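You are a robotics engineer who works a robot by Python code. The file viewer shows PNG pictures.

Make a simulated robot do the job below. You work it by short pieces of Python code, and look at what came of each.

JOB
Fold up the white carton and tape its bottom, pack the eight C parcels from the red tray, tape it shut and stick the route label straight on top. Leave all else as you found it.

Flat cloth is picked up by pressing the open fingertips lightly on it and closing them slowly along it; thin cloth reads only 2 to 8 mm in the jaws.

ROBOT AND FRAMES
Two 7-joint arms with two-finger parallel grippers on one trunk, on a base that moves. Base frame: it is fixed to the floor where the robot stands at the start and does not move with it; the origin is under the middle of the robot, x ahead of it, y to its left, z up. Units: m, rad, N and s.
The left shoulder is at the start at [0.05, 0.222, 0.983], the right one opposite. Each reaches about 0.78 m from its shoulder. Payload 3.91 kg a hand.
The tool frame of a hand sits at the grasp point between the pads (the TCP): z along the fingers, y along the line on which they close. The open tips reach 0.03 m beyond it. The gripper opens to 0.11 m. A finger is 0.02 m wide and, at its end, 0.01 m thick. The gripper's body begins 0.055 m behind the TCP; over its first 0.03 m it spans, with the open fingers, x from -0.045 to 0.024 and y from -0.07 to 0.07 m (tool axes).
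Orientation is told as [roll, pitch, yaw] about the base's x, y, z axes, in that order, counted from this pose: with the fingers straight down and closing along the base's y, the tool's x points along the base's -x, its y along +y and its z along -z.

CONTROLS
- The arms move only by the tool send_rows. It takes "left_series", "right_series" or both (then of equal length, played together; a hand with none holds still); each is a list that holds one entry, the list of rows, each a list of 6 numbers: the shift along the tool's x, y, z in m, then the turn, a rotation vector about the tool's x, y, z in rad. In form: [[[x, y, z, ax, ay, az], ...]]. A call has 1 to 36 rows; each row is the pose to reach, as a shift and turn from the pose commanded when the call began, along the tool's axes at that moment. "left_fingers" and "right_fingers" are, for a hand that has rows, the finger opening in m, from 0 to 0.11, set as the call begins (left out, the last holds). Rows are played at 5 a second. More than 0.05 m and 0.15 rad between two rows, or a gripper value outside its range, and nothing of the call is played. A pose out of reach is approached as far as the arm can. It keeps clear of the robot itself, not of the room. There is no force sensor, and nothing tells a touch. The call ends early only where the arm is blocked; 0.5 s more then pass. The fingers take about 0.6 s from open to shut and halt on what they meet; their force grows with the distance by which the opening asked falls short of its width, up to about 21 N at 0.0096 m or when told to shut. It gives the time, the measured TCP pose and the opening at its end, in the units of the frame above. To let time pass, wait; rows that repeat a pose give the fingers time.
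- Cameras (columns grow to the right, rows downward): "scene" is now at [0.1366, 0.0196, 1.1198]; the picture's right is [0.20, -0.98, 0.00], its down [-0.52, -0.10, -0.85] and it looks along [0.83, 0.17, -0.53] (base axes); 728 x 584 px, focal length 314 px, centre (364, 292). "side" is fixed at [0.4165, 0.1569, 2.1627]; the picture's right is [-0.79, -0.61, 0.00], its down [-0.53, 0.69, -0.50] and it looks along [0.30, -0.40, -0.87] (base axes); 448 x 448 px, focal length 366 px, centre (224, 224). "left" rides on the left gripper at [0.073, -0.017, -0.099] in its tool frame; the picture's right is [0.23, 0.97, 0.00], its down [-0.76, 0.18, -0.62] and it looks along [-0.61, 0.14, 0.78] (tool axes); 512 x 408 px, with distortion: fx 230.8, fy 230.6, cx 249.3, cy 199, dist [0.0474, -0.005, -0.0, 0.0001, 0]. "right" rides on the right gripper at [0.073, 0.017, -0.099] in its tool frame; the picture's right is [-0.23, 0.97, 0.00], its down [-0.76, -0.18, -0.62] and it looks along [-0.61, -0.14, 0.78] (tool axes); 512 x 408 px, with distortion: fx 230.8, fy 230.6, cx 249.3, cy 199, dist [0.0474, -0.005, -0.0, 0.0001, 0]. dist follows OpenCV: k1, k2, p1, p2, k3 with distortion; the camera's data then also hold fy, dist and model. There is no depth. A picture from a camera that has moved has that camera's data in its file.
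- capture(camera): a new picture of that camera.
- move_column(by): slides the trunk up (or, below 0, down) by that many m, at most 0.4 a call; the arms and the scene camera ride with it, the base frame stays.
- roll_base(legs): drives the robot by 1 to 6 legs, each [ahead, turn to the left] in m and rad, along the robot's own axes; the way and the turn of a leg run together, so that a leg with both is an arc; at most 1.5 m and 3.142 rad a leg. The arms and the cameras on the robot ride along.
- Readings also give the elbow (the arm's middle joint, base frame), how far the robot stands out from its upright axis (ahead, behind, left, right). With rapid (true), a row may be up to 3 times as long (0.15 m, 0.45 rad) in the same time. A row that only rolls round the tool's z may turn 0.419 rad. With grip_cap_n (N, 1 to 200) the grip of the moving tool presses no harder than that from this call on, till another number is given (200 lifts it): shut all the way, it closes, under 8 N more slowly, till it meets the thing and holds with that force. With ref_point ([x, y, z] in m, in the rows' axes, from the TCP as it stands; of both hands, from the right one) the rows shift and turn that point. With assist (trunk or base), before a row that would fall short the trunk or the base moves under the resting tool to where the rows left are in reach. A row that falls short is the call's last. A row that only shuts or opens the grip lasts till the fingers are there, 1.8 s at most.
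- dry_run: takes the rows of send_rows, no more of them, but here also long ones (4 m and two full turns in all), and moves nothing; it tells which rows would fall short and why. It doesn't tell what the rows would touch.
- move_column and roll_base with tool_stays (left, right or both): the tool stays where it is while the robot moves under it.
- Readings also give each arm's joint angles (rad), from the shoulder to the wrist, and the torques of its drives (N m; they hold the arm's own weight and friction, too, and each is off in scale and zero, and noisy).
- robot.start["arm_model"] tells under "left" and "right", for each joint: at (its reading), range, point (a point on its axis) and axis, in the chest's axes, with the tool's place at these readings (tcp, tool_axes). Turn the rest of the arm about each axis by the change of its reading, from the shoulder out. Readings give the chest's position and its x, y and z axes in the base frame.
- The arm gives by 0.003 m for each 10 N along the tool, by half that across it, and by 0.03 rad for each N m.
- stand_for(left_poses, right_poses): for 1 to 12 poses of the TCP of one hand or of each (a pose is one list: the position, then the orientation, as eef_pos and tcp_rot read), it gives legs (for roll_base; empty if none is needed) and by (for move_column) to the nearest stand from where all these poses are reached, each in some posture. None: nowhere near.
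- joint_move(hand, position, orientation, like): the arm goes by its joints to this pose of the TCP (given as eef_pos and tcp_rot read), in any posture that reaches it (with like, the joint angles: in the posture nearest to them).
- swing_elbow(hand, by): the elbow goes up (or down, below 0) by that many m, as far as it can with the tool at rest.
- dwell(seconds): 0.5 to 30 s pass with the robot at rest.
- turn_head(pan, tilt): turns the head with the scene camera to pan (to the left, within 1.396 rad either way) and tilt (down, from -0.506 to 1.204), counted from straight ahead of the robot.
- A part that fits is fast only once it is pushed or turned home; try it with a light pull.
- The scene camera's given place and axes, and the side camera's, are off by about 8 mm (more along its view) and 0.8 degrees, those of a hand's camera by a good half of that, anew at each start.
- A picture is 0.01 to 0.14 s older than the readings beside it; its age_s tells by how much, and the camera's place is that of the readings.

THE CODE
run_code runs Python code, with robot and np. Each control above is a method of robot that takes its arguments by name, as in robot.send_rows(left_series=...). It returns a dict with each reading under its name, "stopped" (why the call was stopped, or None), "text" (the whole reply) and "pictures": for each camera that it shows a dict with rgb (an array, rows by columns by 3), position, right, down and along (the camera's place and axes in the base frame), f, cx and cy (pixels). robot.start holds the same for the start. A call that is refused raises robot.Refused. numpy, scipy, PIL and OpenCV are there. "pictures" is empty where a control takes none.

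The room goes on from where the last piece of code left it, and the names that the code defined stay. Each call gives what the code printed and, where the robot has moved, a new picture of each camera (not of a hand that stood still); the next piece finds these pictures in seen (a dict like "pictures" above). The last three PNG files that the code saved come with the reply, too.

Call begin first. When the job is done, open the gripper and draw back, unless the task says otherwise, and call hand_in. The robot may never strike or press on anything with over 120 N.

Request:
begin()

```text
The code runs in /workdir/runs/start0.
time_s: 0.0
left_eef_pos: [0.4448, 0.3172, 1.0043]
left_tcp_rot: [0.0, 0.001, -0.001]
left_width: 0.1097
left_joint angles: [2.025, 0.939, -1.511, 1.489, -1.321, 2.011, -2.527]
left_joint torques: [11.48, -3.61, 4.93, -2.05, -0.05, 0.16, -0.09]
left_elbow: [0.2237, 0.4509, 1.0669]
right_eef_pos: [0.3799, -0.1348, 1.0096]
right_tcp_rot: [-0.001, 0.001, 0.0]
right_width: 0.11
right_joint angles: [1.895, 0.607, -1.237, 1.756, -1.178, 2.011, -1.857]
right_joint torques: [11.09, -0.5, 4.88, -2.0, 0.01, 0.08, -0.01]
right_elbow: [0.2897, -0.3754, 1.0724]
trunk travel left (down, up): [-0.225, 0.257]
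robot x, y, heading: [-0.0012, 0.003, -0.001]
stands out: [0.492, 0.293, 0.513, 0.444]
chest position: [0.0001, -0.0003, 0.9835]
chest axes: [[1.0, 0.0, 0.0], [0.0, 1.0, 0.0], [0.0, 0.0, 1.0]]
head pan, tilt: [0.201, 0.555]
at 0 s; pictures: scene, right, left, side
```

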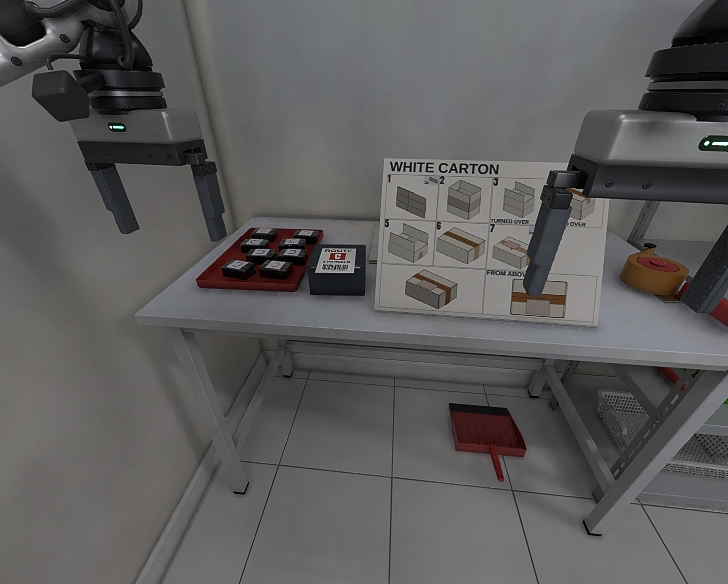

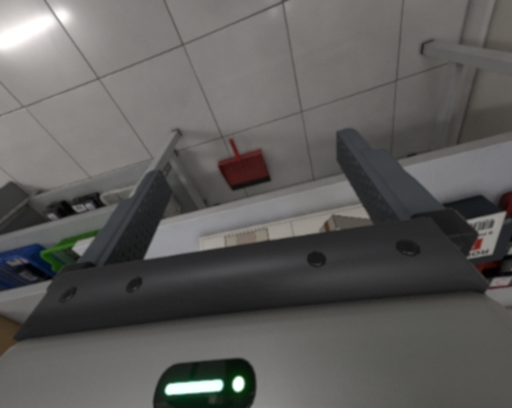

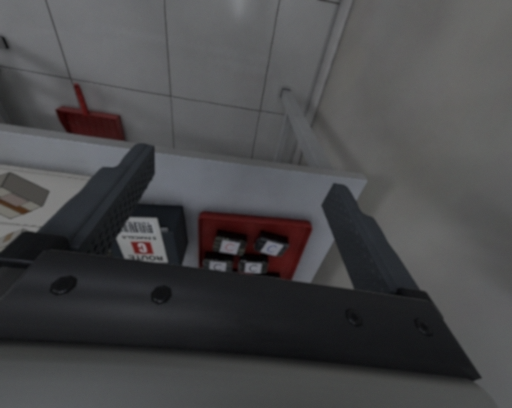

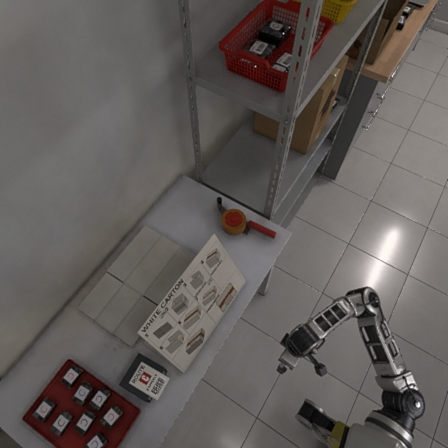

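```python
import cv2, os, json
from PIL import Image
print(robot.start.keys())
for k,v in robot.start.items():
    if k not in ('pictures','text'): print(k, v)
P=robot.start['pictures']
for k,v in P.items():
    print(k,{a:(b if a!='rgb' else b.shape) for a,b in v.items()})
def crop(img,x0,y0,x1,y1,s,name):
    c=img[y0:y1,x0:x1]
    c=cv2.resize(c,None,fx=s,fy=s,interpolation=cv2.INTER_CUBIC)
    Image.fromarray(c).save(name)
crop(P['scene']['rgb'],360,140,728,340,4,'a.png')
crop(P['side']['rgb'],0,170,310,448,4,'b.png')
print(os.listdir('.'))
```

```text
dict_keys(['stopped', 'text', 'time_s', 'left_eef_pos', 'left_tcp_rot', 'left_width', 'left_joint angles', 'left_joint torques', 'left_elbow', 'right_eef_pos', 'right_tcp_rot', 'right_width', 'right_joint angles', 'right_joint torques', 'right_elbow', 'trunk travel left (down, up)', 'robot x, y, heading', 'stands out', 'chest position', 'chest axes', 'head pan, tilt', 'pictures', 'arm_model'])
stopped None
time_s 0.0
left_eef_pos [0.4448, 0.3172, 1.0043]
left_tcp_rot [0.0, 0.001, -0.001]
left_width 0.1097
left_joint angles [2.025, 0.939, -1.511, 1.489, -1.321, 2.011, -2.527]
left_joint torques [11.48, -3.61, 4.93, -2.05, -0.05, 0.16, -0.09]
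left_elbow [0.2237, 0.4509, 1.0669]
right_eef_pos [0.3799, -0.1348, 1.0096]
right_tcp_rot [-0.001, 0.001, 0.0]
right_width 0.11
right_joint angles [1.895, 0.607, -1.237, 1.756, -1.178, 2.011, -1.857]
right_joint torques [11.09, -0.5, 4.88, -2.0, 0.01, 0.08, -0.01]
right_elbow [0.2897, -0.3754, 1.0724]
trunk travel left (down, up) [-0.225, 0.257]
robot x, y, heading [-0.0012, 0.003, -0.001]
stands out [0.492, 0.293, 0.513, 0.444]
chest position [0.0001, -0.0003, 0.9835]
chest axes [[1.0, 0.0, 0.0], [0.0, 1.0, 0.0], [0.0, 0.0, 1.0]]
head pan, tilt [0.201, 0.555]
arm_model {'left': {'at': [2.02388, 0.93846, -1.51215, 1.48824, -1.32034, 2.00992, -2.52706], 'range': [[-1.15192, 2.96706], [-0.40143, 2.56563], [-2.56563, 2.56563], [0.03491, 2.51327], [-2.86234, 2.86234], [-2.00713, 2.00713], [-3.00197, 3.00197]], 'point': [[0.05, 0.1578, 0.0], [0.05, 0.2222, 0.0], [0.0974, 0.2943, 0.0231], [0.2221, 0.4505, 0.0851], [0.2997, 0.4195, 0.1288], [0.4446, 0.3173, 0.212], [0.4446, 0.3173, 0.157]], 'axis': [[0.0, -1.0, 0.0], [-0.4377, 0.0, 0.8991], [-0.5314, -0.8066, -0.2587], [0.4795, -0.0347, -0.8768], [-0.7397, 0.5215, -0.4252], [0.5761, 0.8174, 0.0002], [-0.0001, -0.0001, 1.0]], 'slides': [False, False, False, False, False, False, False], 'tcp': [0.4446, 0.3174, 0.022], 'tool_axes': [[-1.0, -0.0005, -0.0001], [-0.0005, 1.0, 0.0001], [0.0001, 0.0001, -1.0]]}, 'right': {'at': [1.89595, 0.6065, -1.23796, 1.7558, -1.17775, 2.00992, -1.85755], 'range': [[-1.15192, 2.96706], [-0.40143, 2.56563], [-2.56563, 2.56563], [0.03491, 2.51327], [-2.86234, 2.86234], [-2.00713, 2.00713], [-3.00197, 3.00197]], 'point': [[0.05, -0.1578, 0.0], [0.05, -0.2222, 0.0], [0.1195, -0.2731, 0.0234], [0.2898, -0.3763, 0.0877], [0.3302, -0.3047, 0.1339], [0.3804, -0.1347, 0.2171], [0.3804, -0.1347, 0.1621]], 'axis':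 [[0.0, -1.0, 0.0], [0.3194, 0.0, -0.9476], [0.7786, -0.57, 0.2624], [-0.4784, -0.2685, 0.8361], [0.256, 0.8681, 0.4252], [-0.9592, 0.2828, 0.0], [0.0, 0.0, -1.0]], 'slides': [False, False, False, False, False, False, False], 'tcp': [0.3803, -0.1347, 0.0271], 'tool_axes': [[-1.0, -0.0001, 0.0], [-0.0001, 1.0, 0.0], [0.0, 0.0, -1.0]]}}
scene {'position': array([0.1366, 0.0196, 1.1198]), 'right': array([ 0.1991, -0.98  ,  0.    ]), 'down': array([-0.5164, -0.1049, -0.8499]), 'along': array([ 0.8329,  0.1692, -0.5269]), 'f': 314.5, 'cx': 364.0, 'cy': 292.0, 'age_s': 0.035, 'rgb': (584, 728, 3)}
right {'position': array([ 0.306 , -0.1173,  1.1091]), 'right': array([ 2.262e-01,  9.741e-01, -6.000e-04]), 'down': array([ 0.7609, -0.1763,  0.6245]), 'along': array([ 0.6082, -0.1417, -0.781 ]), 'f': 230.8, 'cx': 249.3, 'cy': 199.0, 'fy': 230.6, 'dist': array([ 0.0474, -0.005 , -0.    ,  0.0001,  0.    ]), 'model': 'radial', 'age_s': 0.051, 'rgb': (408, 512, 3)}
left {'position': array([0.3717, 0.3004, 1.1048]), 'right': array([-0.2272,  0.9738,  0.0017]), 'down': array([0.762 , 0.1767, 0.6231]), 'along': array([ 0.6065,  0.1429, -0.7822]), 'f': 230.8, 'cx': 249.3, 'cy': 199.0, 'fy': 230.6, 'dist': array([ 0.0474, -0.005 , -0.    ,  0.0001,  0.    ]), 'model': 'radial', 'age_s': 0.03, 'rgb': (408, 512, 3)}
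side {'position': array([0.4165, 0.1569, 2.1627]), 'right': array([-0.7932, -0.6089,  0.    ]), 'down': array([-0.5276,  0.6873, -0.4993]), 'along': array([ 0.304 , -0.396 , -0.8664]), 'f': 365.5, 'cx': 224.0, 'cy': 224.0, 'age_s': 0.032, 'rgb': (448, 448, 3)}
['now.json', '.link', '.new', 'a.png', '.mark', '.shown', 'printed.txt', 'pics', 'b.png']
at 0 s; pictures: a.png, b.png
```

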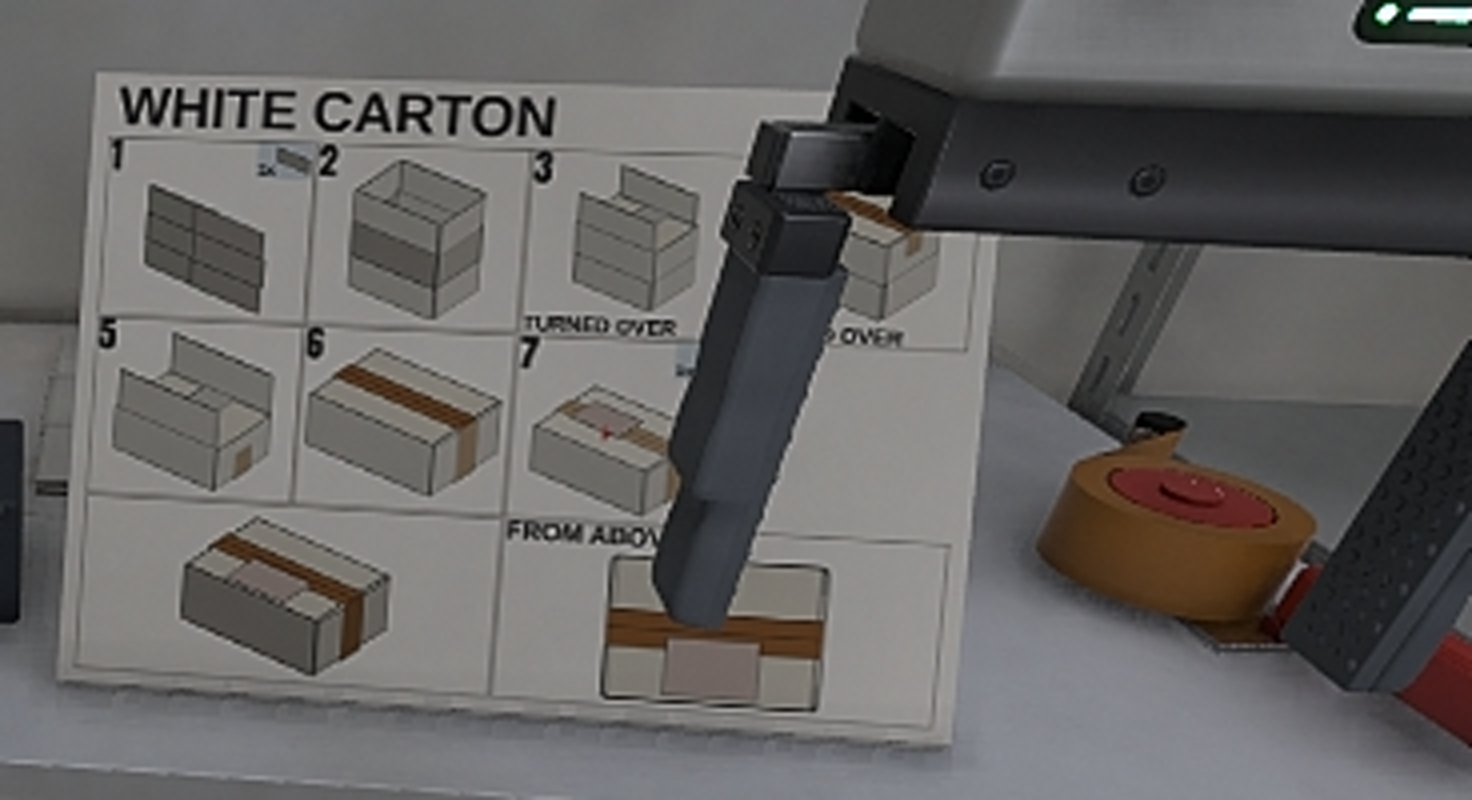

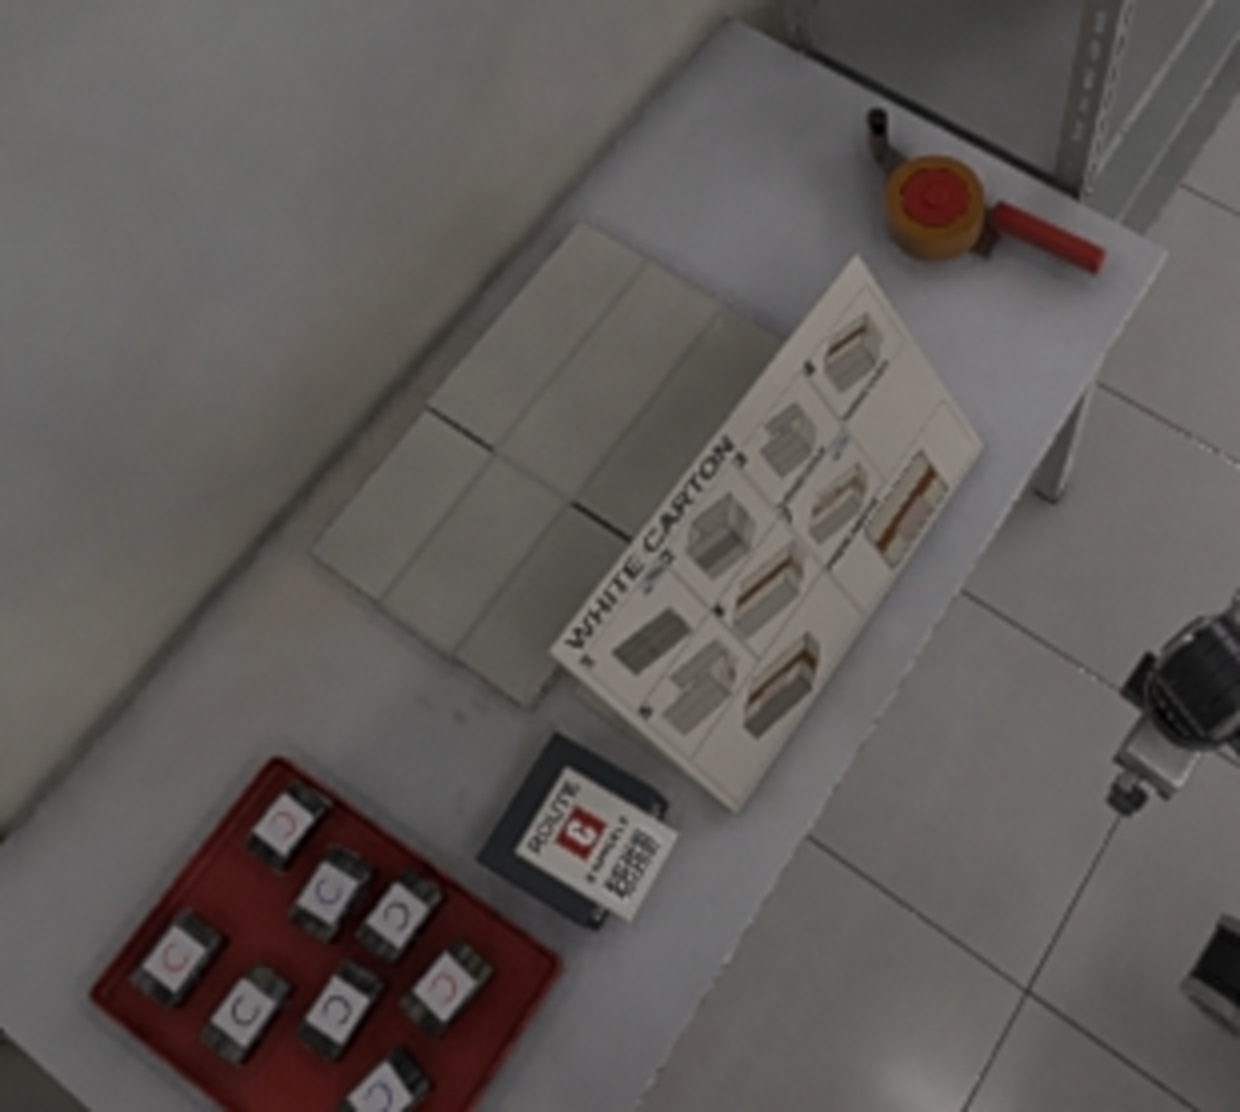

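```python
lib = r'''
import numpy as np, cv2, time
from PIL import Image
from scipy.spatial.transform import Rotation as Rot, Slerp
np.set_printoptions(precision=4, suppress=True, linewidth=160)
R0=np.diag([-1.,1.,-1.])
def rpy2R(r): return Rot.from_euler('xyz',r).as_matrix()@R0
def R2rpy(R): return Rot.from_matrix(R@R0).as_euler('xyz')
def Rz(a): return Rot.from_rotvec([0,0,a]).as_matrix()
def Ry(a): return Rot.from_rotvec([0,a,0]).as_matrix()
def Rx(a): return Rot.from_rotvec([a,0,0]).as_matrix()
def Rax(ax,a):
    ax=np.array(ax,float); return Rot.from_rotvec(ax/np.linalg.norm(ax)*a).as_matrix()
def unit(v):
    v=np.array(v,float); return v/np.linalg.norm(v)
def Rzy(z,y):
    z=unit(z); y=np.array(y,float); y=unit(y-z*(y@z)); return np.column_stack([np.cross(y,z),y,z])
def Rzx(z,x):
    z=unit(z); x=np.array(x,float); x=unit(x-z*(x@z)); return np.column_stack([x,np.cross(z,x),z])
A=lambda *a: np.array(a,float)
deg=np.pi/180
def ray(cam,u,v):
    fx=cam['f']; fy=cam.get('fy',fx)
    if 'dist' in cam and cam['dist'] is not None:
        K=np.array([[fx,0,cam['cx']],[0,fy,cam['cy']],[0,0,1.]])
        x,y=cv2.undistortPoints(np.array([[[u,v]]],float),K,np.array(cam['dist'],float))[0,0]
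    else:
        x=(u-cam['cx'])/fx; y=(v-cam['cy'])/fy
    d=np.array(cam['right'])*x+np.array(cam['down'])*y+np.array(cam['along'])
    return np.array(cam['position']),unit(d)
def onplane(cam,u,v,p0,n):
    o,d=ray(cam,u,v); n=np.array(n,float); return o+d*((np.array(p0)-o)@n)/(d@n)
def onz(cam,u,v,z): return onplane(cam,u,v,[0,0,z],[0,0,1])
def proj(cam,p):
    p=np.atleast_2d(np.array(p,float))-cam['position']
    z=p@cam['along']; x=p@cam['right']/z; y=p@cam['down']/z
    if 'dist' in cam and cam['dist'] is not None:
        k=cam['dist']; r2=x*x+y*y; s=1+k[0]*r2+k[1]*r2*r2+k[4]*r2**3
        x,y=x*s+2*k[2]*x*y+k[3]*(r2+2*x*x),y*s+k[2]*(r2+2*y*y)+2*k[3]*x*y
    return np.squeeze(np.column_stack([cam['f']*x+cam['cx'],cam.get('fy',cam['f'])*y+cam['cy']]))
def tri(*obs):
    M=np.zeros((3,3)); b=np.zeros(3); rs=[]
    for cam,u,v in obs:
        o,d=ray(cam,u,v); Q=np.eye(3)-np.outer(d,d); M+=Q; b+=Q@o; rs.append((o,Q))
    p=np.linalg.solve(M,b)
    return p,np.round([np.linalg.norm(Q@(p-o)) for o,Q in rs],4)
def crop(img,x0,y0,x1,y1,s,name,grid=True,gain=1.0,pts=None,lines=None):
    if isinstance(img,dict): img=img['rgb']
    x0,y0=max(0,int(x0)),max(0,int(y0)); x1,y1=int(x1),int(y1)
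    c=img[y0:y1,x0:x1]
    if gain!=1.0: c=(255*np.clip((c/255.)**(1/gain),0,1)).astype(np.uint8)
    c=np.ascontiguousarray(cv2.resize(c,None,fx=s,fy=s,interpolation=cv2.INTER_CUBIC))
    T=lambda u,v:(int(round((u-x0+.5)*s-.5)),int(round((v-y0+.5)*s-.5)))
    if grid:
        st=10 if s>=5 else (20 if s>=3 else 50)
        for u in range((x0//st+1)*st,x1,st):
            X=T(u,0)[0]; cv2.line(c,(X,0),(X,8),(255,255,0),1); cv2.putText(c,str(u),(X-12,20),0,0.4,(255,255,0),1)
        for v in range((y0//st+1)*st,y1,st):
            Y=T(0,v)[1]; cv2.line(c,(0,Y),(8,Y),(255,255,0),1); cv2.putText(c,str(v),(10,Y+4),0,0.4,(255,255,0),1)
    if pts is not None:
        for u,v in np.atleast_2d(pts): cv2.circle(c,T(u,v),3,(0,255,0),1)
    if lines is not None:
        for L in lines:
            for a,b in zip(L[:-1],L[1:]): cv2.line(c,T(*a),T(*b),(0,255,255),1)
    if name: Image.fromarray(c).save(name)
    return c
'''
open('lib.py','w').write(lib); exec(lib)
S=dict(robot.start)
def upd(r):
    for k,v in r.items():
        if k not in ('pictures',): S[k]=v
    if r.get('stopped'): print('STOPPED:',r['stopped'])
    return r
r=upd(robot.move_column(by=0.25)); print(r['text'])
r=upd(robot.turn_head(pan=0.0,tilt=0.7)); print(r['text'])
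```

```text
time_s: 3.7
left_eef_pos: [0.4435, 0.3182, 1.2537]
left_tcp_rot: [0.0, 0.001, -0.001]
left_width: 0.1097
left_joint angles: [2.028, 0.937, -1.517, 1.487, -1.318, 2.009, -2.527]
left_joint torques: [11.78, -4.41, 5.03, -2.05, 0.03, 0.28, -0.11]
left_elbow: [0.2224, 0.4482, 1.318]
right_eef_pos: [0.3812, -0.1339, 1.2597]
right_tcp_rot: [-0.001, 0.001, 0.0]
right_width: 0.11
right_joint angles: [1.899, 0.606, -1.237, 1.752, -1.176, 2.012, -1.859]
right_joint torques: [11.57, -1.03, 4.85, -2.36, 0.05, 0.15, -0.01]
right_elbow: [0.2893, -0.3781, 1.3208]
trunk travel left (down, up): [-0.475, 0.007]
robot x, y, heading: [-0.0012, 0.003, -0.001]
stands out: [0.492, 0.293, 0.512, 0.444]
chest position: [0.0011, -0.0004, 1.2316]
chest axes: [[1.0, 0.0, -0.0001], [0.0, 1.0, 0.0], [0.0001, 0.0, 1.0]]
head pan, tilt: [0.201, 0.555]
time_s: 4.8
left_eef_pos: [0.4445, 0.3171, 1.2546]
left_tcp_rot: [0.0, 0.001, -0.001]
left_width: 0.1097
left_joint angles: [2.03, 0.935, -1.517, 1.485, -1.318, 2.011, -2.529]
left_joint torques: [11.54, -3.73, 4.98, -1.83, -0.02, 0.17, -0.07]
left_elbow: [0.2222, 0.4524, 1.3176]
right_eef_pos: [0.3811, -0.1339, 1.2601]
right_tcp_rot: [-0.001, 0.001, 0.0]
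right_width: 0.11
right_joint angles: [1.899, 0.606, -1.237, 1.752, -1.175, 2.012, -1.859]
right_joint torques: [11.25, -0.69, 4.79, -2.06, 0.01, 0.08, -0.02]
right_elbow: [0.2893, -0.3781, 1.3208]
trunk travel left (down, up): [-0.475, 0.007]
robot x, y, heading: [-0.0012, 0.003, -0.001]
stands out: [0.492, 0.293, 0.512, 0.444]
chest position: [0.001, -0.0004, 1.2317]
chest axes: [[1.0, 0.0, 0.0], [0.0, 1.0, 0.0], [0.0, 0.0, 1.0]]
head pan, tilt: [-0.002, 0.7]
at 5 s; pictures: scene, right, left, side
```

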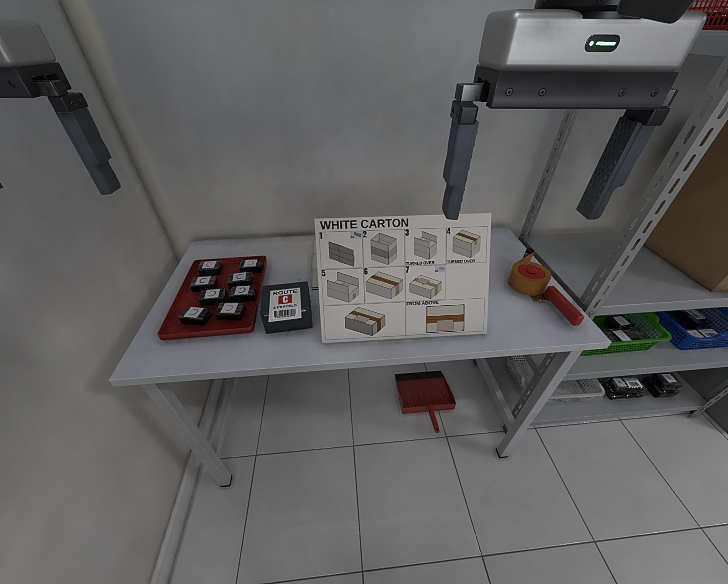

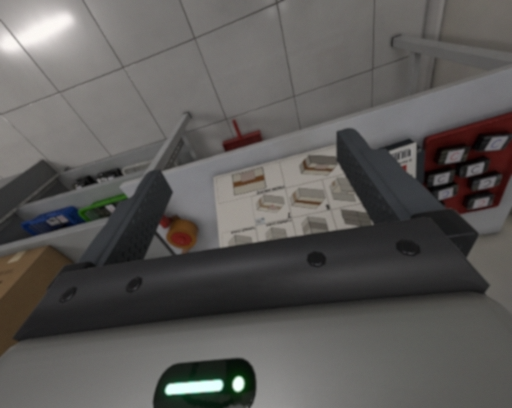

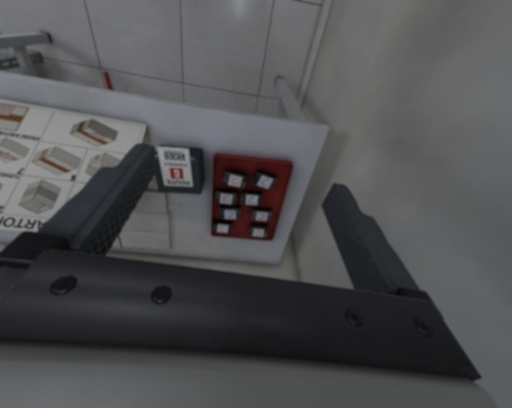

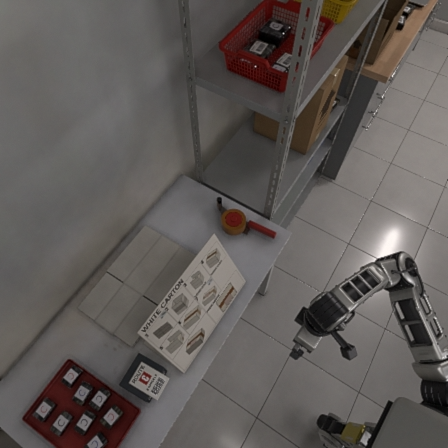

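```python
V0=dict(robot.start['pictures']); V1=dict(seen)
crop(V1['scene'],300,200,620,360,4.5,'a.png',gain=1.3)
crop(V1['scene'],100,220,340,400,5,'b.png',gain=1.3)
sc=V1['scene']; sd=V1['side']; s0=V0['scene']
print('FL corner',tri((sc,110,379),(s0,135,315)))
print('FR corner',tri((sc,611,342),(sd,291.5,232)))
print('BR corner',tri((sc,508,228),(sd,183,174.5)))
print('board TL',tri((sc,314,218),(sd,137.5,332.5),(s0,384,158)))
print('board TR',tri((sc,491,213),(sd,214,233.5)))
print('board BL',tri((sc,322,342),(sd,184,373),(s0,374,310)))
print('board BR',tri((sc,486,333),(sd,246,281),(s0,598,326)))
print('legs',onz(sc,226,486,0),onz(sc,502,457,0))
```

```text
FL corner (array([0.5508, 0.575 , 0.7454]), array([0.0012, 0.0012]))
FR corner (array([ 0.6553, -0.6309,  0.7486]), array([0.0076, 0.0076]))
BR corner (array([ 1.2364, -0.5751,  0.7545]), array([0.0092, 0.0092]))
board TL (array([0.7929, 0.1098, 1.0199]), array([0.0038, 0.0069, 0.0035]))
board TR (array([ 0.8232, -0.3075,  1.0188]), array([0.0056, 0.0056]))
board BL (array([0.6456, 0.0992, 0.7608]), array([0.0037, 0.0068, 0.0039]))
board BR (array([ 0.6776, -0.3178,  0.7586]), array([0.0061, 0.0092, 0.0032]))
legs [0.5807 0.5319 0.    ] [ 0.6864 -0.5694  0.    ]
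at 5 s; pictures: a.png, b.png
```

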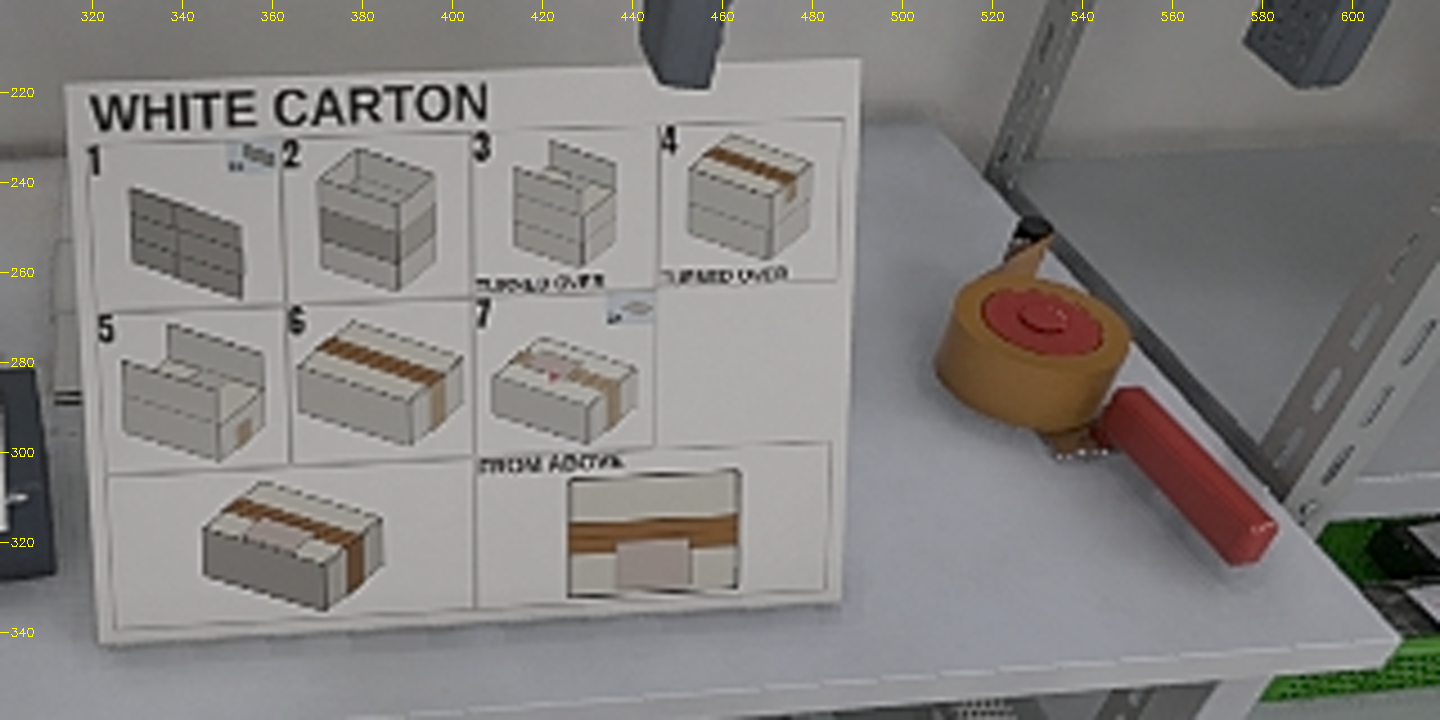

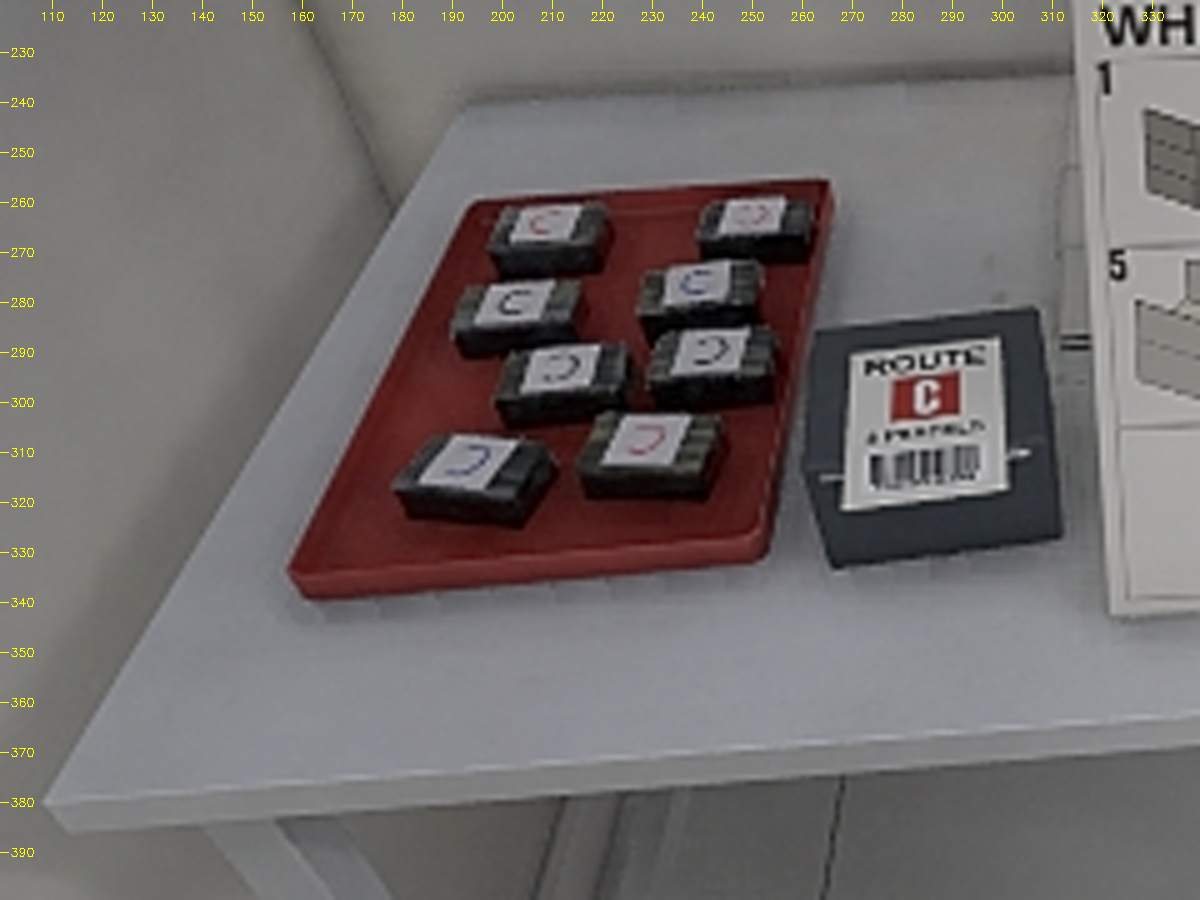

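```python
lib2 = r'''
def meas(h): return np.array(S[h+'_eef_pos']), rpy2R(S[h+'_tcp_rot'])
CMD={}
def sync(h=None):
    for k in ([h] if h else ['left','right']): CMD[k]=meas(k)
def ang(Ra,Rb): return np.linalg.norm(Rot.from_matrix(Ra.T@Rb).as_rotvec())
def interp(P0,P1,t):
    return P0[0]+(P1[0]-P0[0])*t, P0[1]@Rot.from_rotvec(Rot.from_matrix(P0[1].T@P1[1]).as_rotvec()*t).as_matrix()
def fill(h,W):
    if W is None: return None
    if isinstance(W,tuple): W=[W]
    out=[]; cur=CMD[h]
    for p,R in W:
        cur=(np.array(cur[0] if p is None else p,float), cur[1] if R is None else R); out.append(cur)
    return out
def plan(L=None,R=None,v=0.03,w=0.12):
    W={h:fill(h,x) for h,x in (('left',L),('right',R)) if x is not None}
    n=max(len(x) for x in W.values())
    for h in W: W[h]=W[h]+[W[h][-1]]*(n-len(W[h]))
    out={h:[] for h in W}; cur={h:CMD[h] for h in W}
    for i in range(n):
        k=max(max(int(np.ceil(np.linalg.norm(W[h][i][0]-cur[h][0])/v-1e-6)),int(np.ceil(ang(cur[h][1],W[h][i][1])/w-1e-6)),1) for h in W)
        for h in W:
            out[h]+=[interp(cur[h],W[h][i],(j+1)/k) for j in range(k)]; cur[h]=W[h][i]
    return out
def torows(base,poses):
    p0,Rr=base
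    return [[float(x) for x in np.r_[Rr.T@(p-p0),Rot.from_matrix(Rr.T@R).as_rotvec()]] for p,R in poses]
def st(h):
    p,R=meas(h); e=p-CMD[h][0]
    return '%s p=%s rpy=%s w=%.4f err=%s %.3f q=%s'%(h[0].upper(),p,np.round(np.array(S[h+'_tcp_rot'])/deg,1),S[h+'_width'],np.round(e*1000,1),ang(R,CMD[h][1]),S[h+'_joint angles'])
LAST={}
def go(L=None,R=None,v=0.03,w=0.12,lf=None,rf=None,hold=0,quiet=False,**kw):
    if lf is not None and L is None: L=(None,None)
    if rf is not None and R is None: R=(None,None)
    out=plan(L,R,v,w)
    for h in out: out[h]+= [out[h][-1]]*hold
    n=len(next(iter(out.values()))); i=0; ok=True
    while i<n:
        j=min(n,i+36)
        while j>i+1 and any(ang(CMD[h][1],out[h][k][1])>2.6 for h in out for k in range(i,j)): j-=1
        a=dict(kw)
        for h in out: a[h+'_series']=[torows(CMD[h],out[h][i:j])]
        if i==0:
            if lf is not None: a['left_fingers']=float(lf)
            if rf is not None: a['right_fingers']=float(rf)
        r=upd(robot.send_rows(**a)); LAST['r']=r
        for h in out: CMD[h]=out[h][j-1]
        bad=[h for h in out if np.linalg.norm(meas(h)[0]-CMD[h][0])>0.012 or ang(meas(h)[1],CMD[h][1])>0.08]
        if r.get('stopped') or bad:
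            print('!! off',bad); print(r['text'][:600])
            for h in out: print(st(h))
            for h in out: sync(h)
            ok=False; break
        i=j
    if not quiet and ok:
        for h in out: print(st(h))
    return ok
def dry(L=None,R=None,v=0.3,w=0.7):
    out=plan(L,R,v,w); a={h+'_series':[torows(CMD[h],out[h])] for h in out}
    r=robot.dry_run(**a); return r['text']
def jm(h,p,R,like=None):
    a=dict(hand=h,position=[float(x) for x in p],orientation=[float(x) for x in R2rpy(R)])
    if like is not None: a['like']=[float(x) for x in like]
    r=upd(robot.joint_move(**a)); CMD[h]=(np.array(p,float),R); print(st(h))
    if np.linalg.norm(meas(h)[0]-CMD[h][0])>0.01: print(r['text'][:400]); sync(h)
    return r
def cap(c):
    r=robot.capture(camera=c); return r['pictures'][c]
def col(by,**k):
    r=upd(robot.move_column(by=float(by),**k)); sync(); print('chest',S['chest position'],S['trunk travel left (down, up)']); return r
def roll(legs,**k):
    r=upd(robot.roll_base(legs=legs,**k)); sync(); print('base',S['robot x, y, heading'],S['stands out']); return r
def head(p,t): return upd(robot.turn_head(pan=float(p),tilt=float(t)))
def lookat(pt):
    c=np.array(S['chest position'])+[0.1,0,0.14]; d=np.array(pt)-c; hd=S['robot x, y, heading'][2]
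    return head(np.clip(np.arctan2(d[1],d[0])-hd,-1.39,1.39),np.clip(np.arctan2(-d[2],np.hypot(d[0],d[1])),-0.5,1.2))
'''
open('lib2.py','w').write(lib2); exec(lib2); sync()
head(0,1.2)
c=cap('scene'); crop(c,0,0,728,584,1.5,'a.png',gain=1.4)
head(-1.0,0.6)
c=cap('scene'); crop(c,0,0,728,584,1.5,'b.png',gain=1.4)
head(1.2,0.6)
c=cap('scene'); crop(c,0,0,728,584,1.5,'c.png',gain=1.4)
head(0,0.7)
```

```text
at 12 s; pictures: scene, side, a.png, b.png, c.png
```

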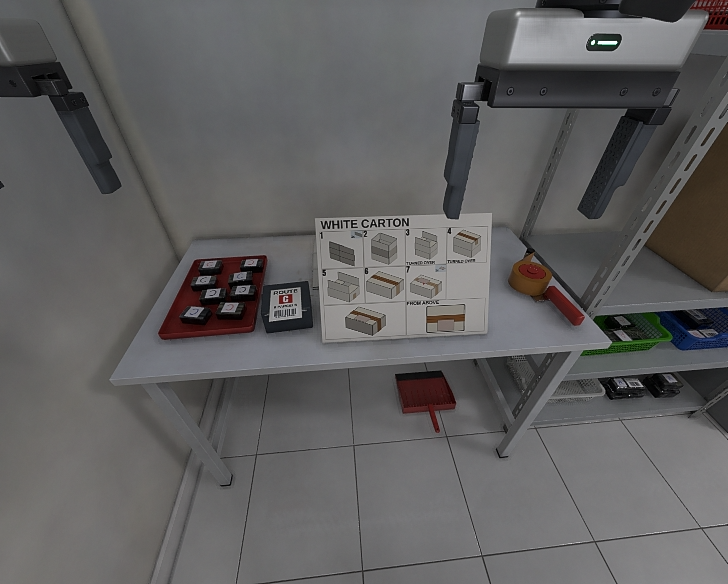

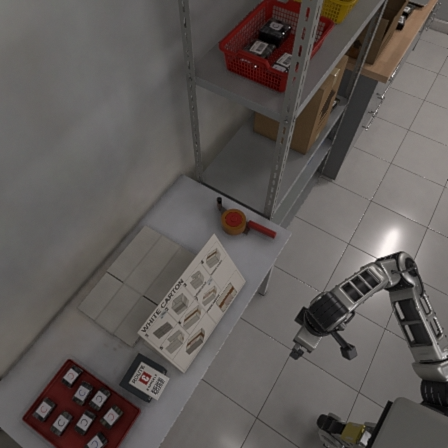

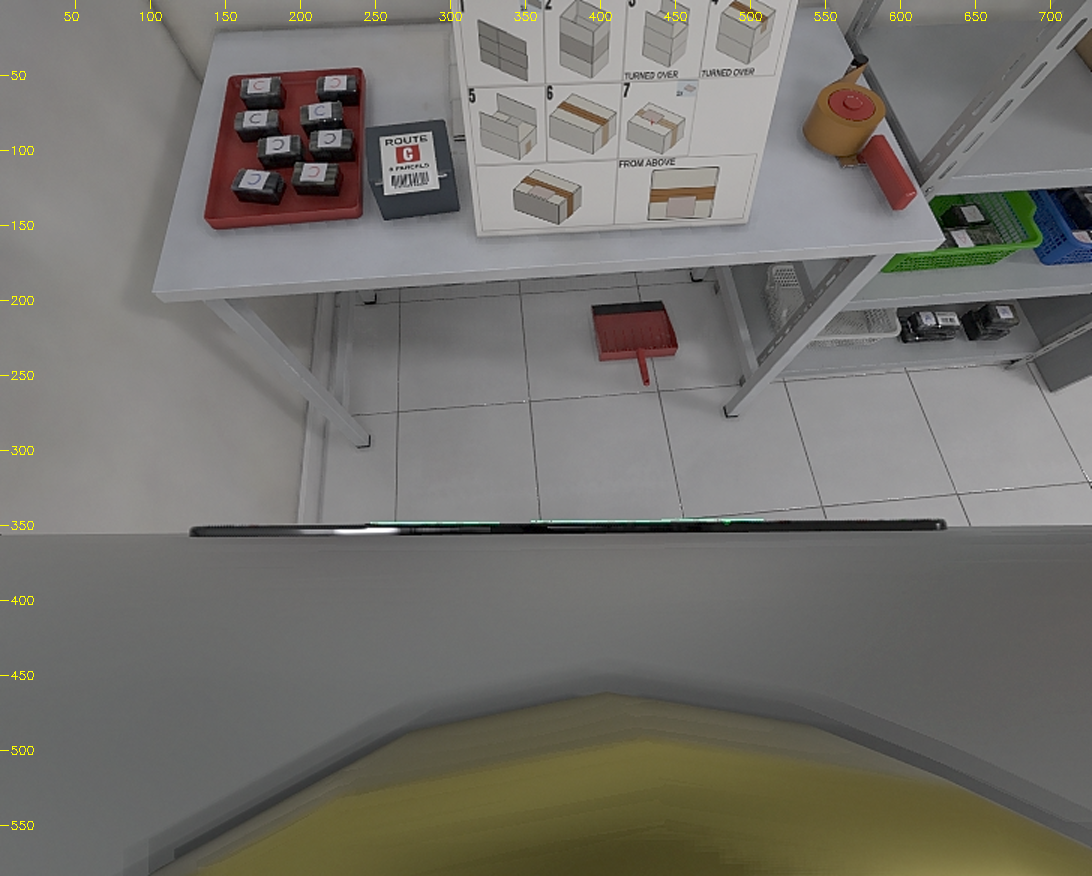

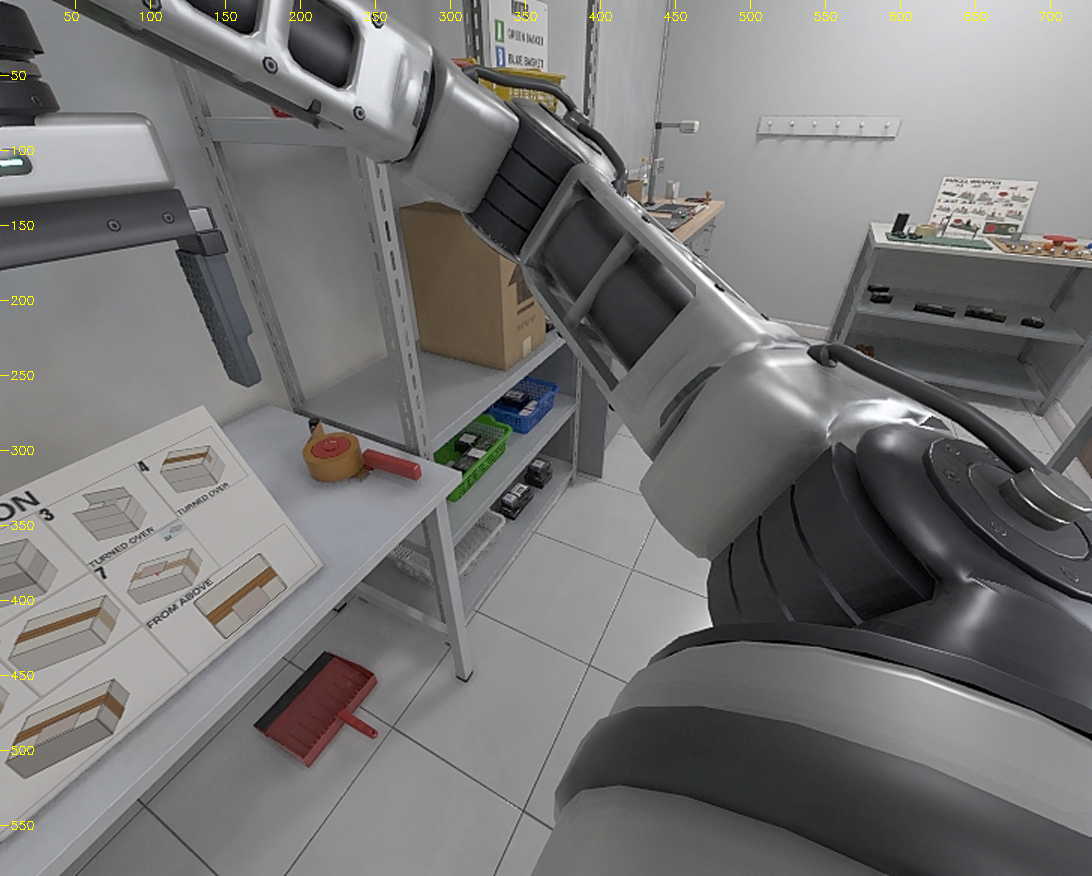

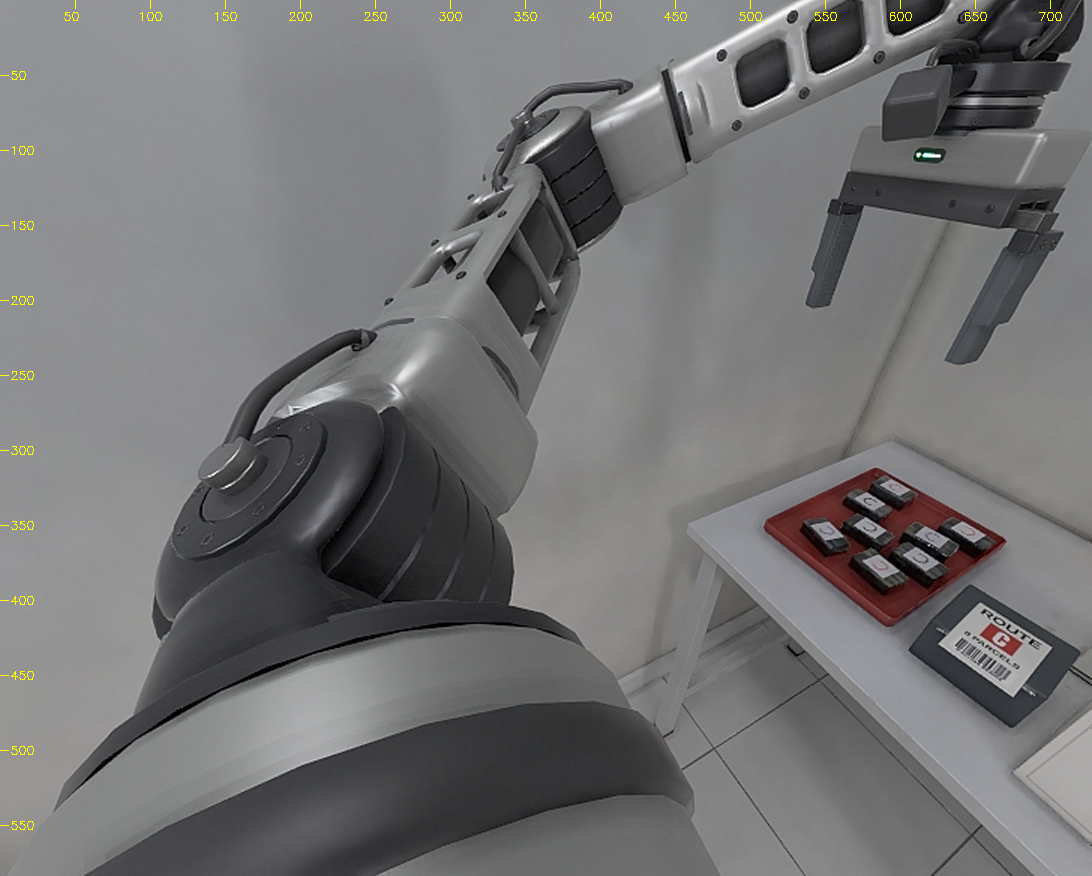

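```python
p,R=CMD['right']
print(dry(R=[(A(0.45,-0.15,1.26),rpy2R([0,0,-np.pi/2])),(A(0.45,-0.15,1.26),rpy2R([0,0,-np.pi*0.98]))]))
go(R=[(A(0.45,-0.15,1.26),rpy2R([0,0,-np.pi/2])),(A(0.45,-0.15,1.26),rpy2R([0,0,-np.pi*0.98]))])
c=cap('right'); crop(c,0,0,512,408,2,'a.png',gain=1.4); Vb=c
```

```text
every row is in reach
R p=[ 0.45   -0.1504  1.2595] rpy=[  -0.2   -0.1 -176.8] w=0.1100 err=[ 0.  -0.4 -0.5] 0.008 q=[2.34, 0.52, -1.986, 1.477, -0.923, 1.653, 0.785]
at 18 s; pictures: scene, right, side, a.png
```

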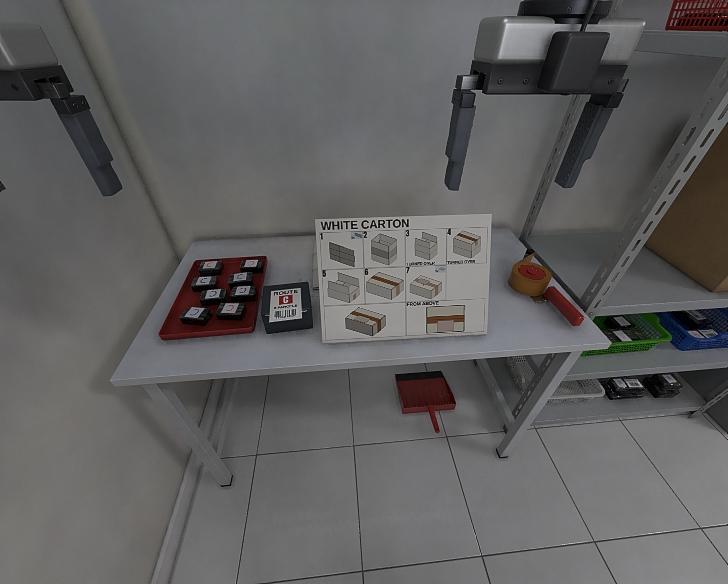

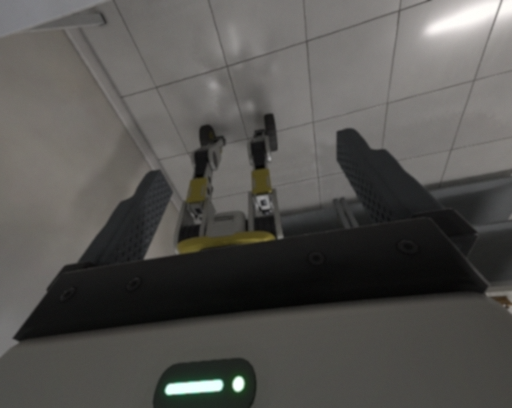

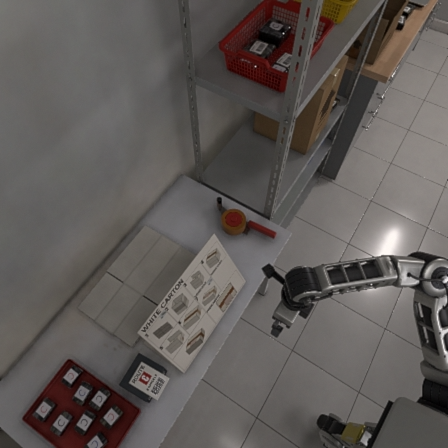

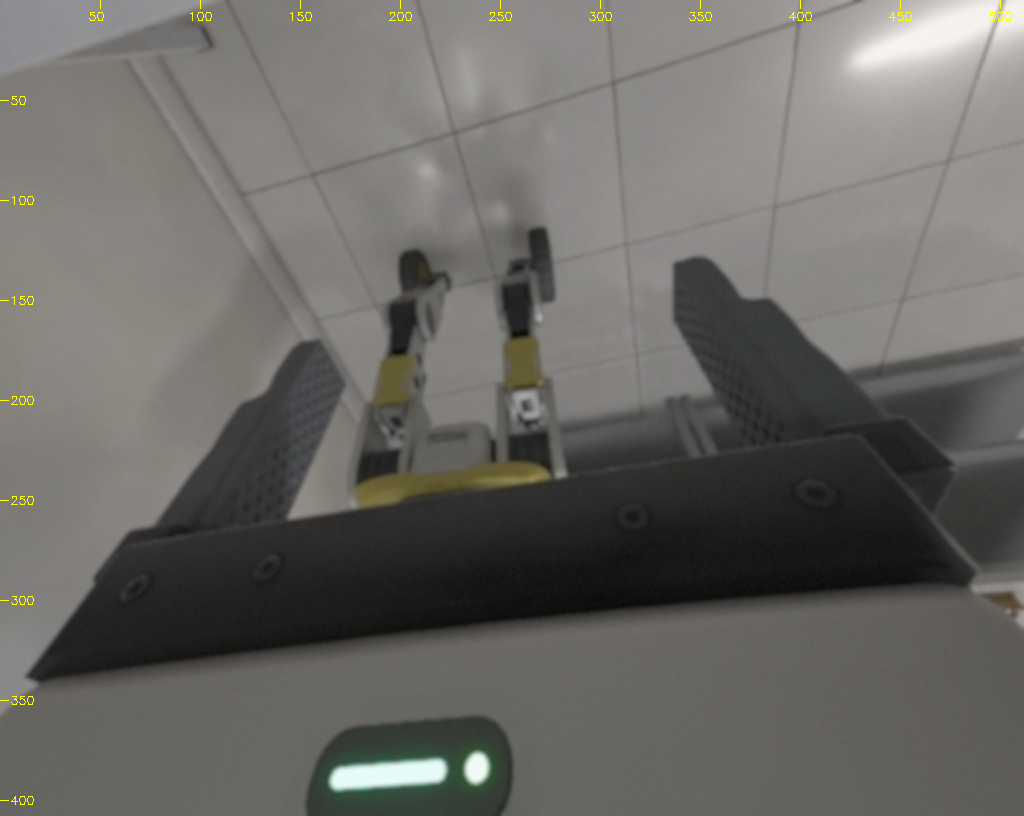

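```python
Rt=Ry(0.55)@rpy2R([0,0,-np.pi*0.98])
print(Rt[:,2])
print(dry(R=[(A(0.42,-0.25,1.15),Rt)]))
go(R=[(A(0.42,-0.25,1.15),Rt)])
c=cap('right'); crop(c,0,0,512,408,2,'a.png',gain=1.4); Vb2=c
print(S['stands out'])
```

```text
[-0.5227  0.     -0.8525]
every row is in reach
R p=[ 0.4195 -0.2501  1.1512] rpy=[  -2.1  -31.5 -175.6] w=0.1100 err=[-0.5 -0.1  1.2] 0.004 q=[2.084, 0.663, -2.14, 1.386, -0.829, 1.892, 0.539]
[0.577, 0.293, 0.513, 0.465]
at 20 s; pictures: scene, right, side, a.png
```

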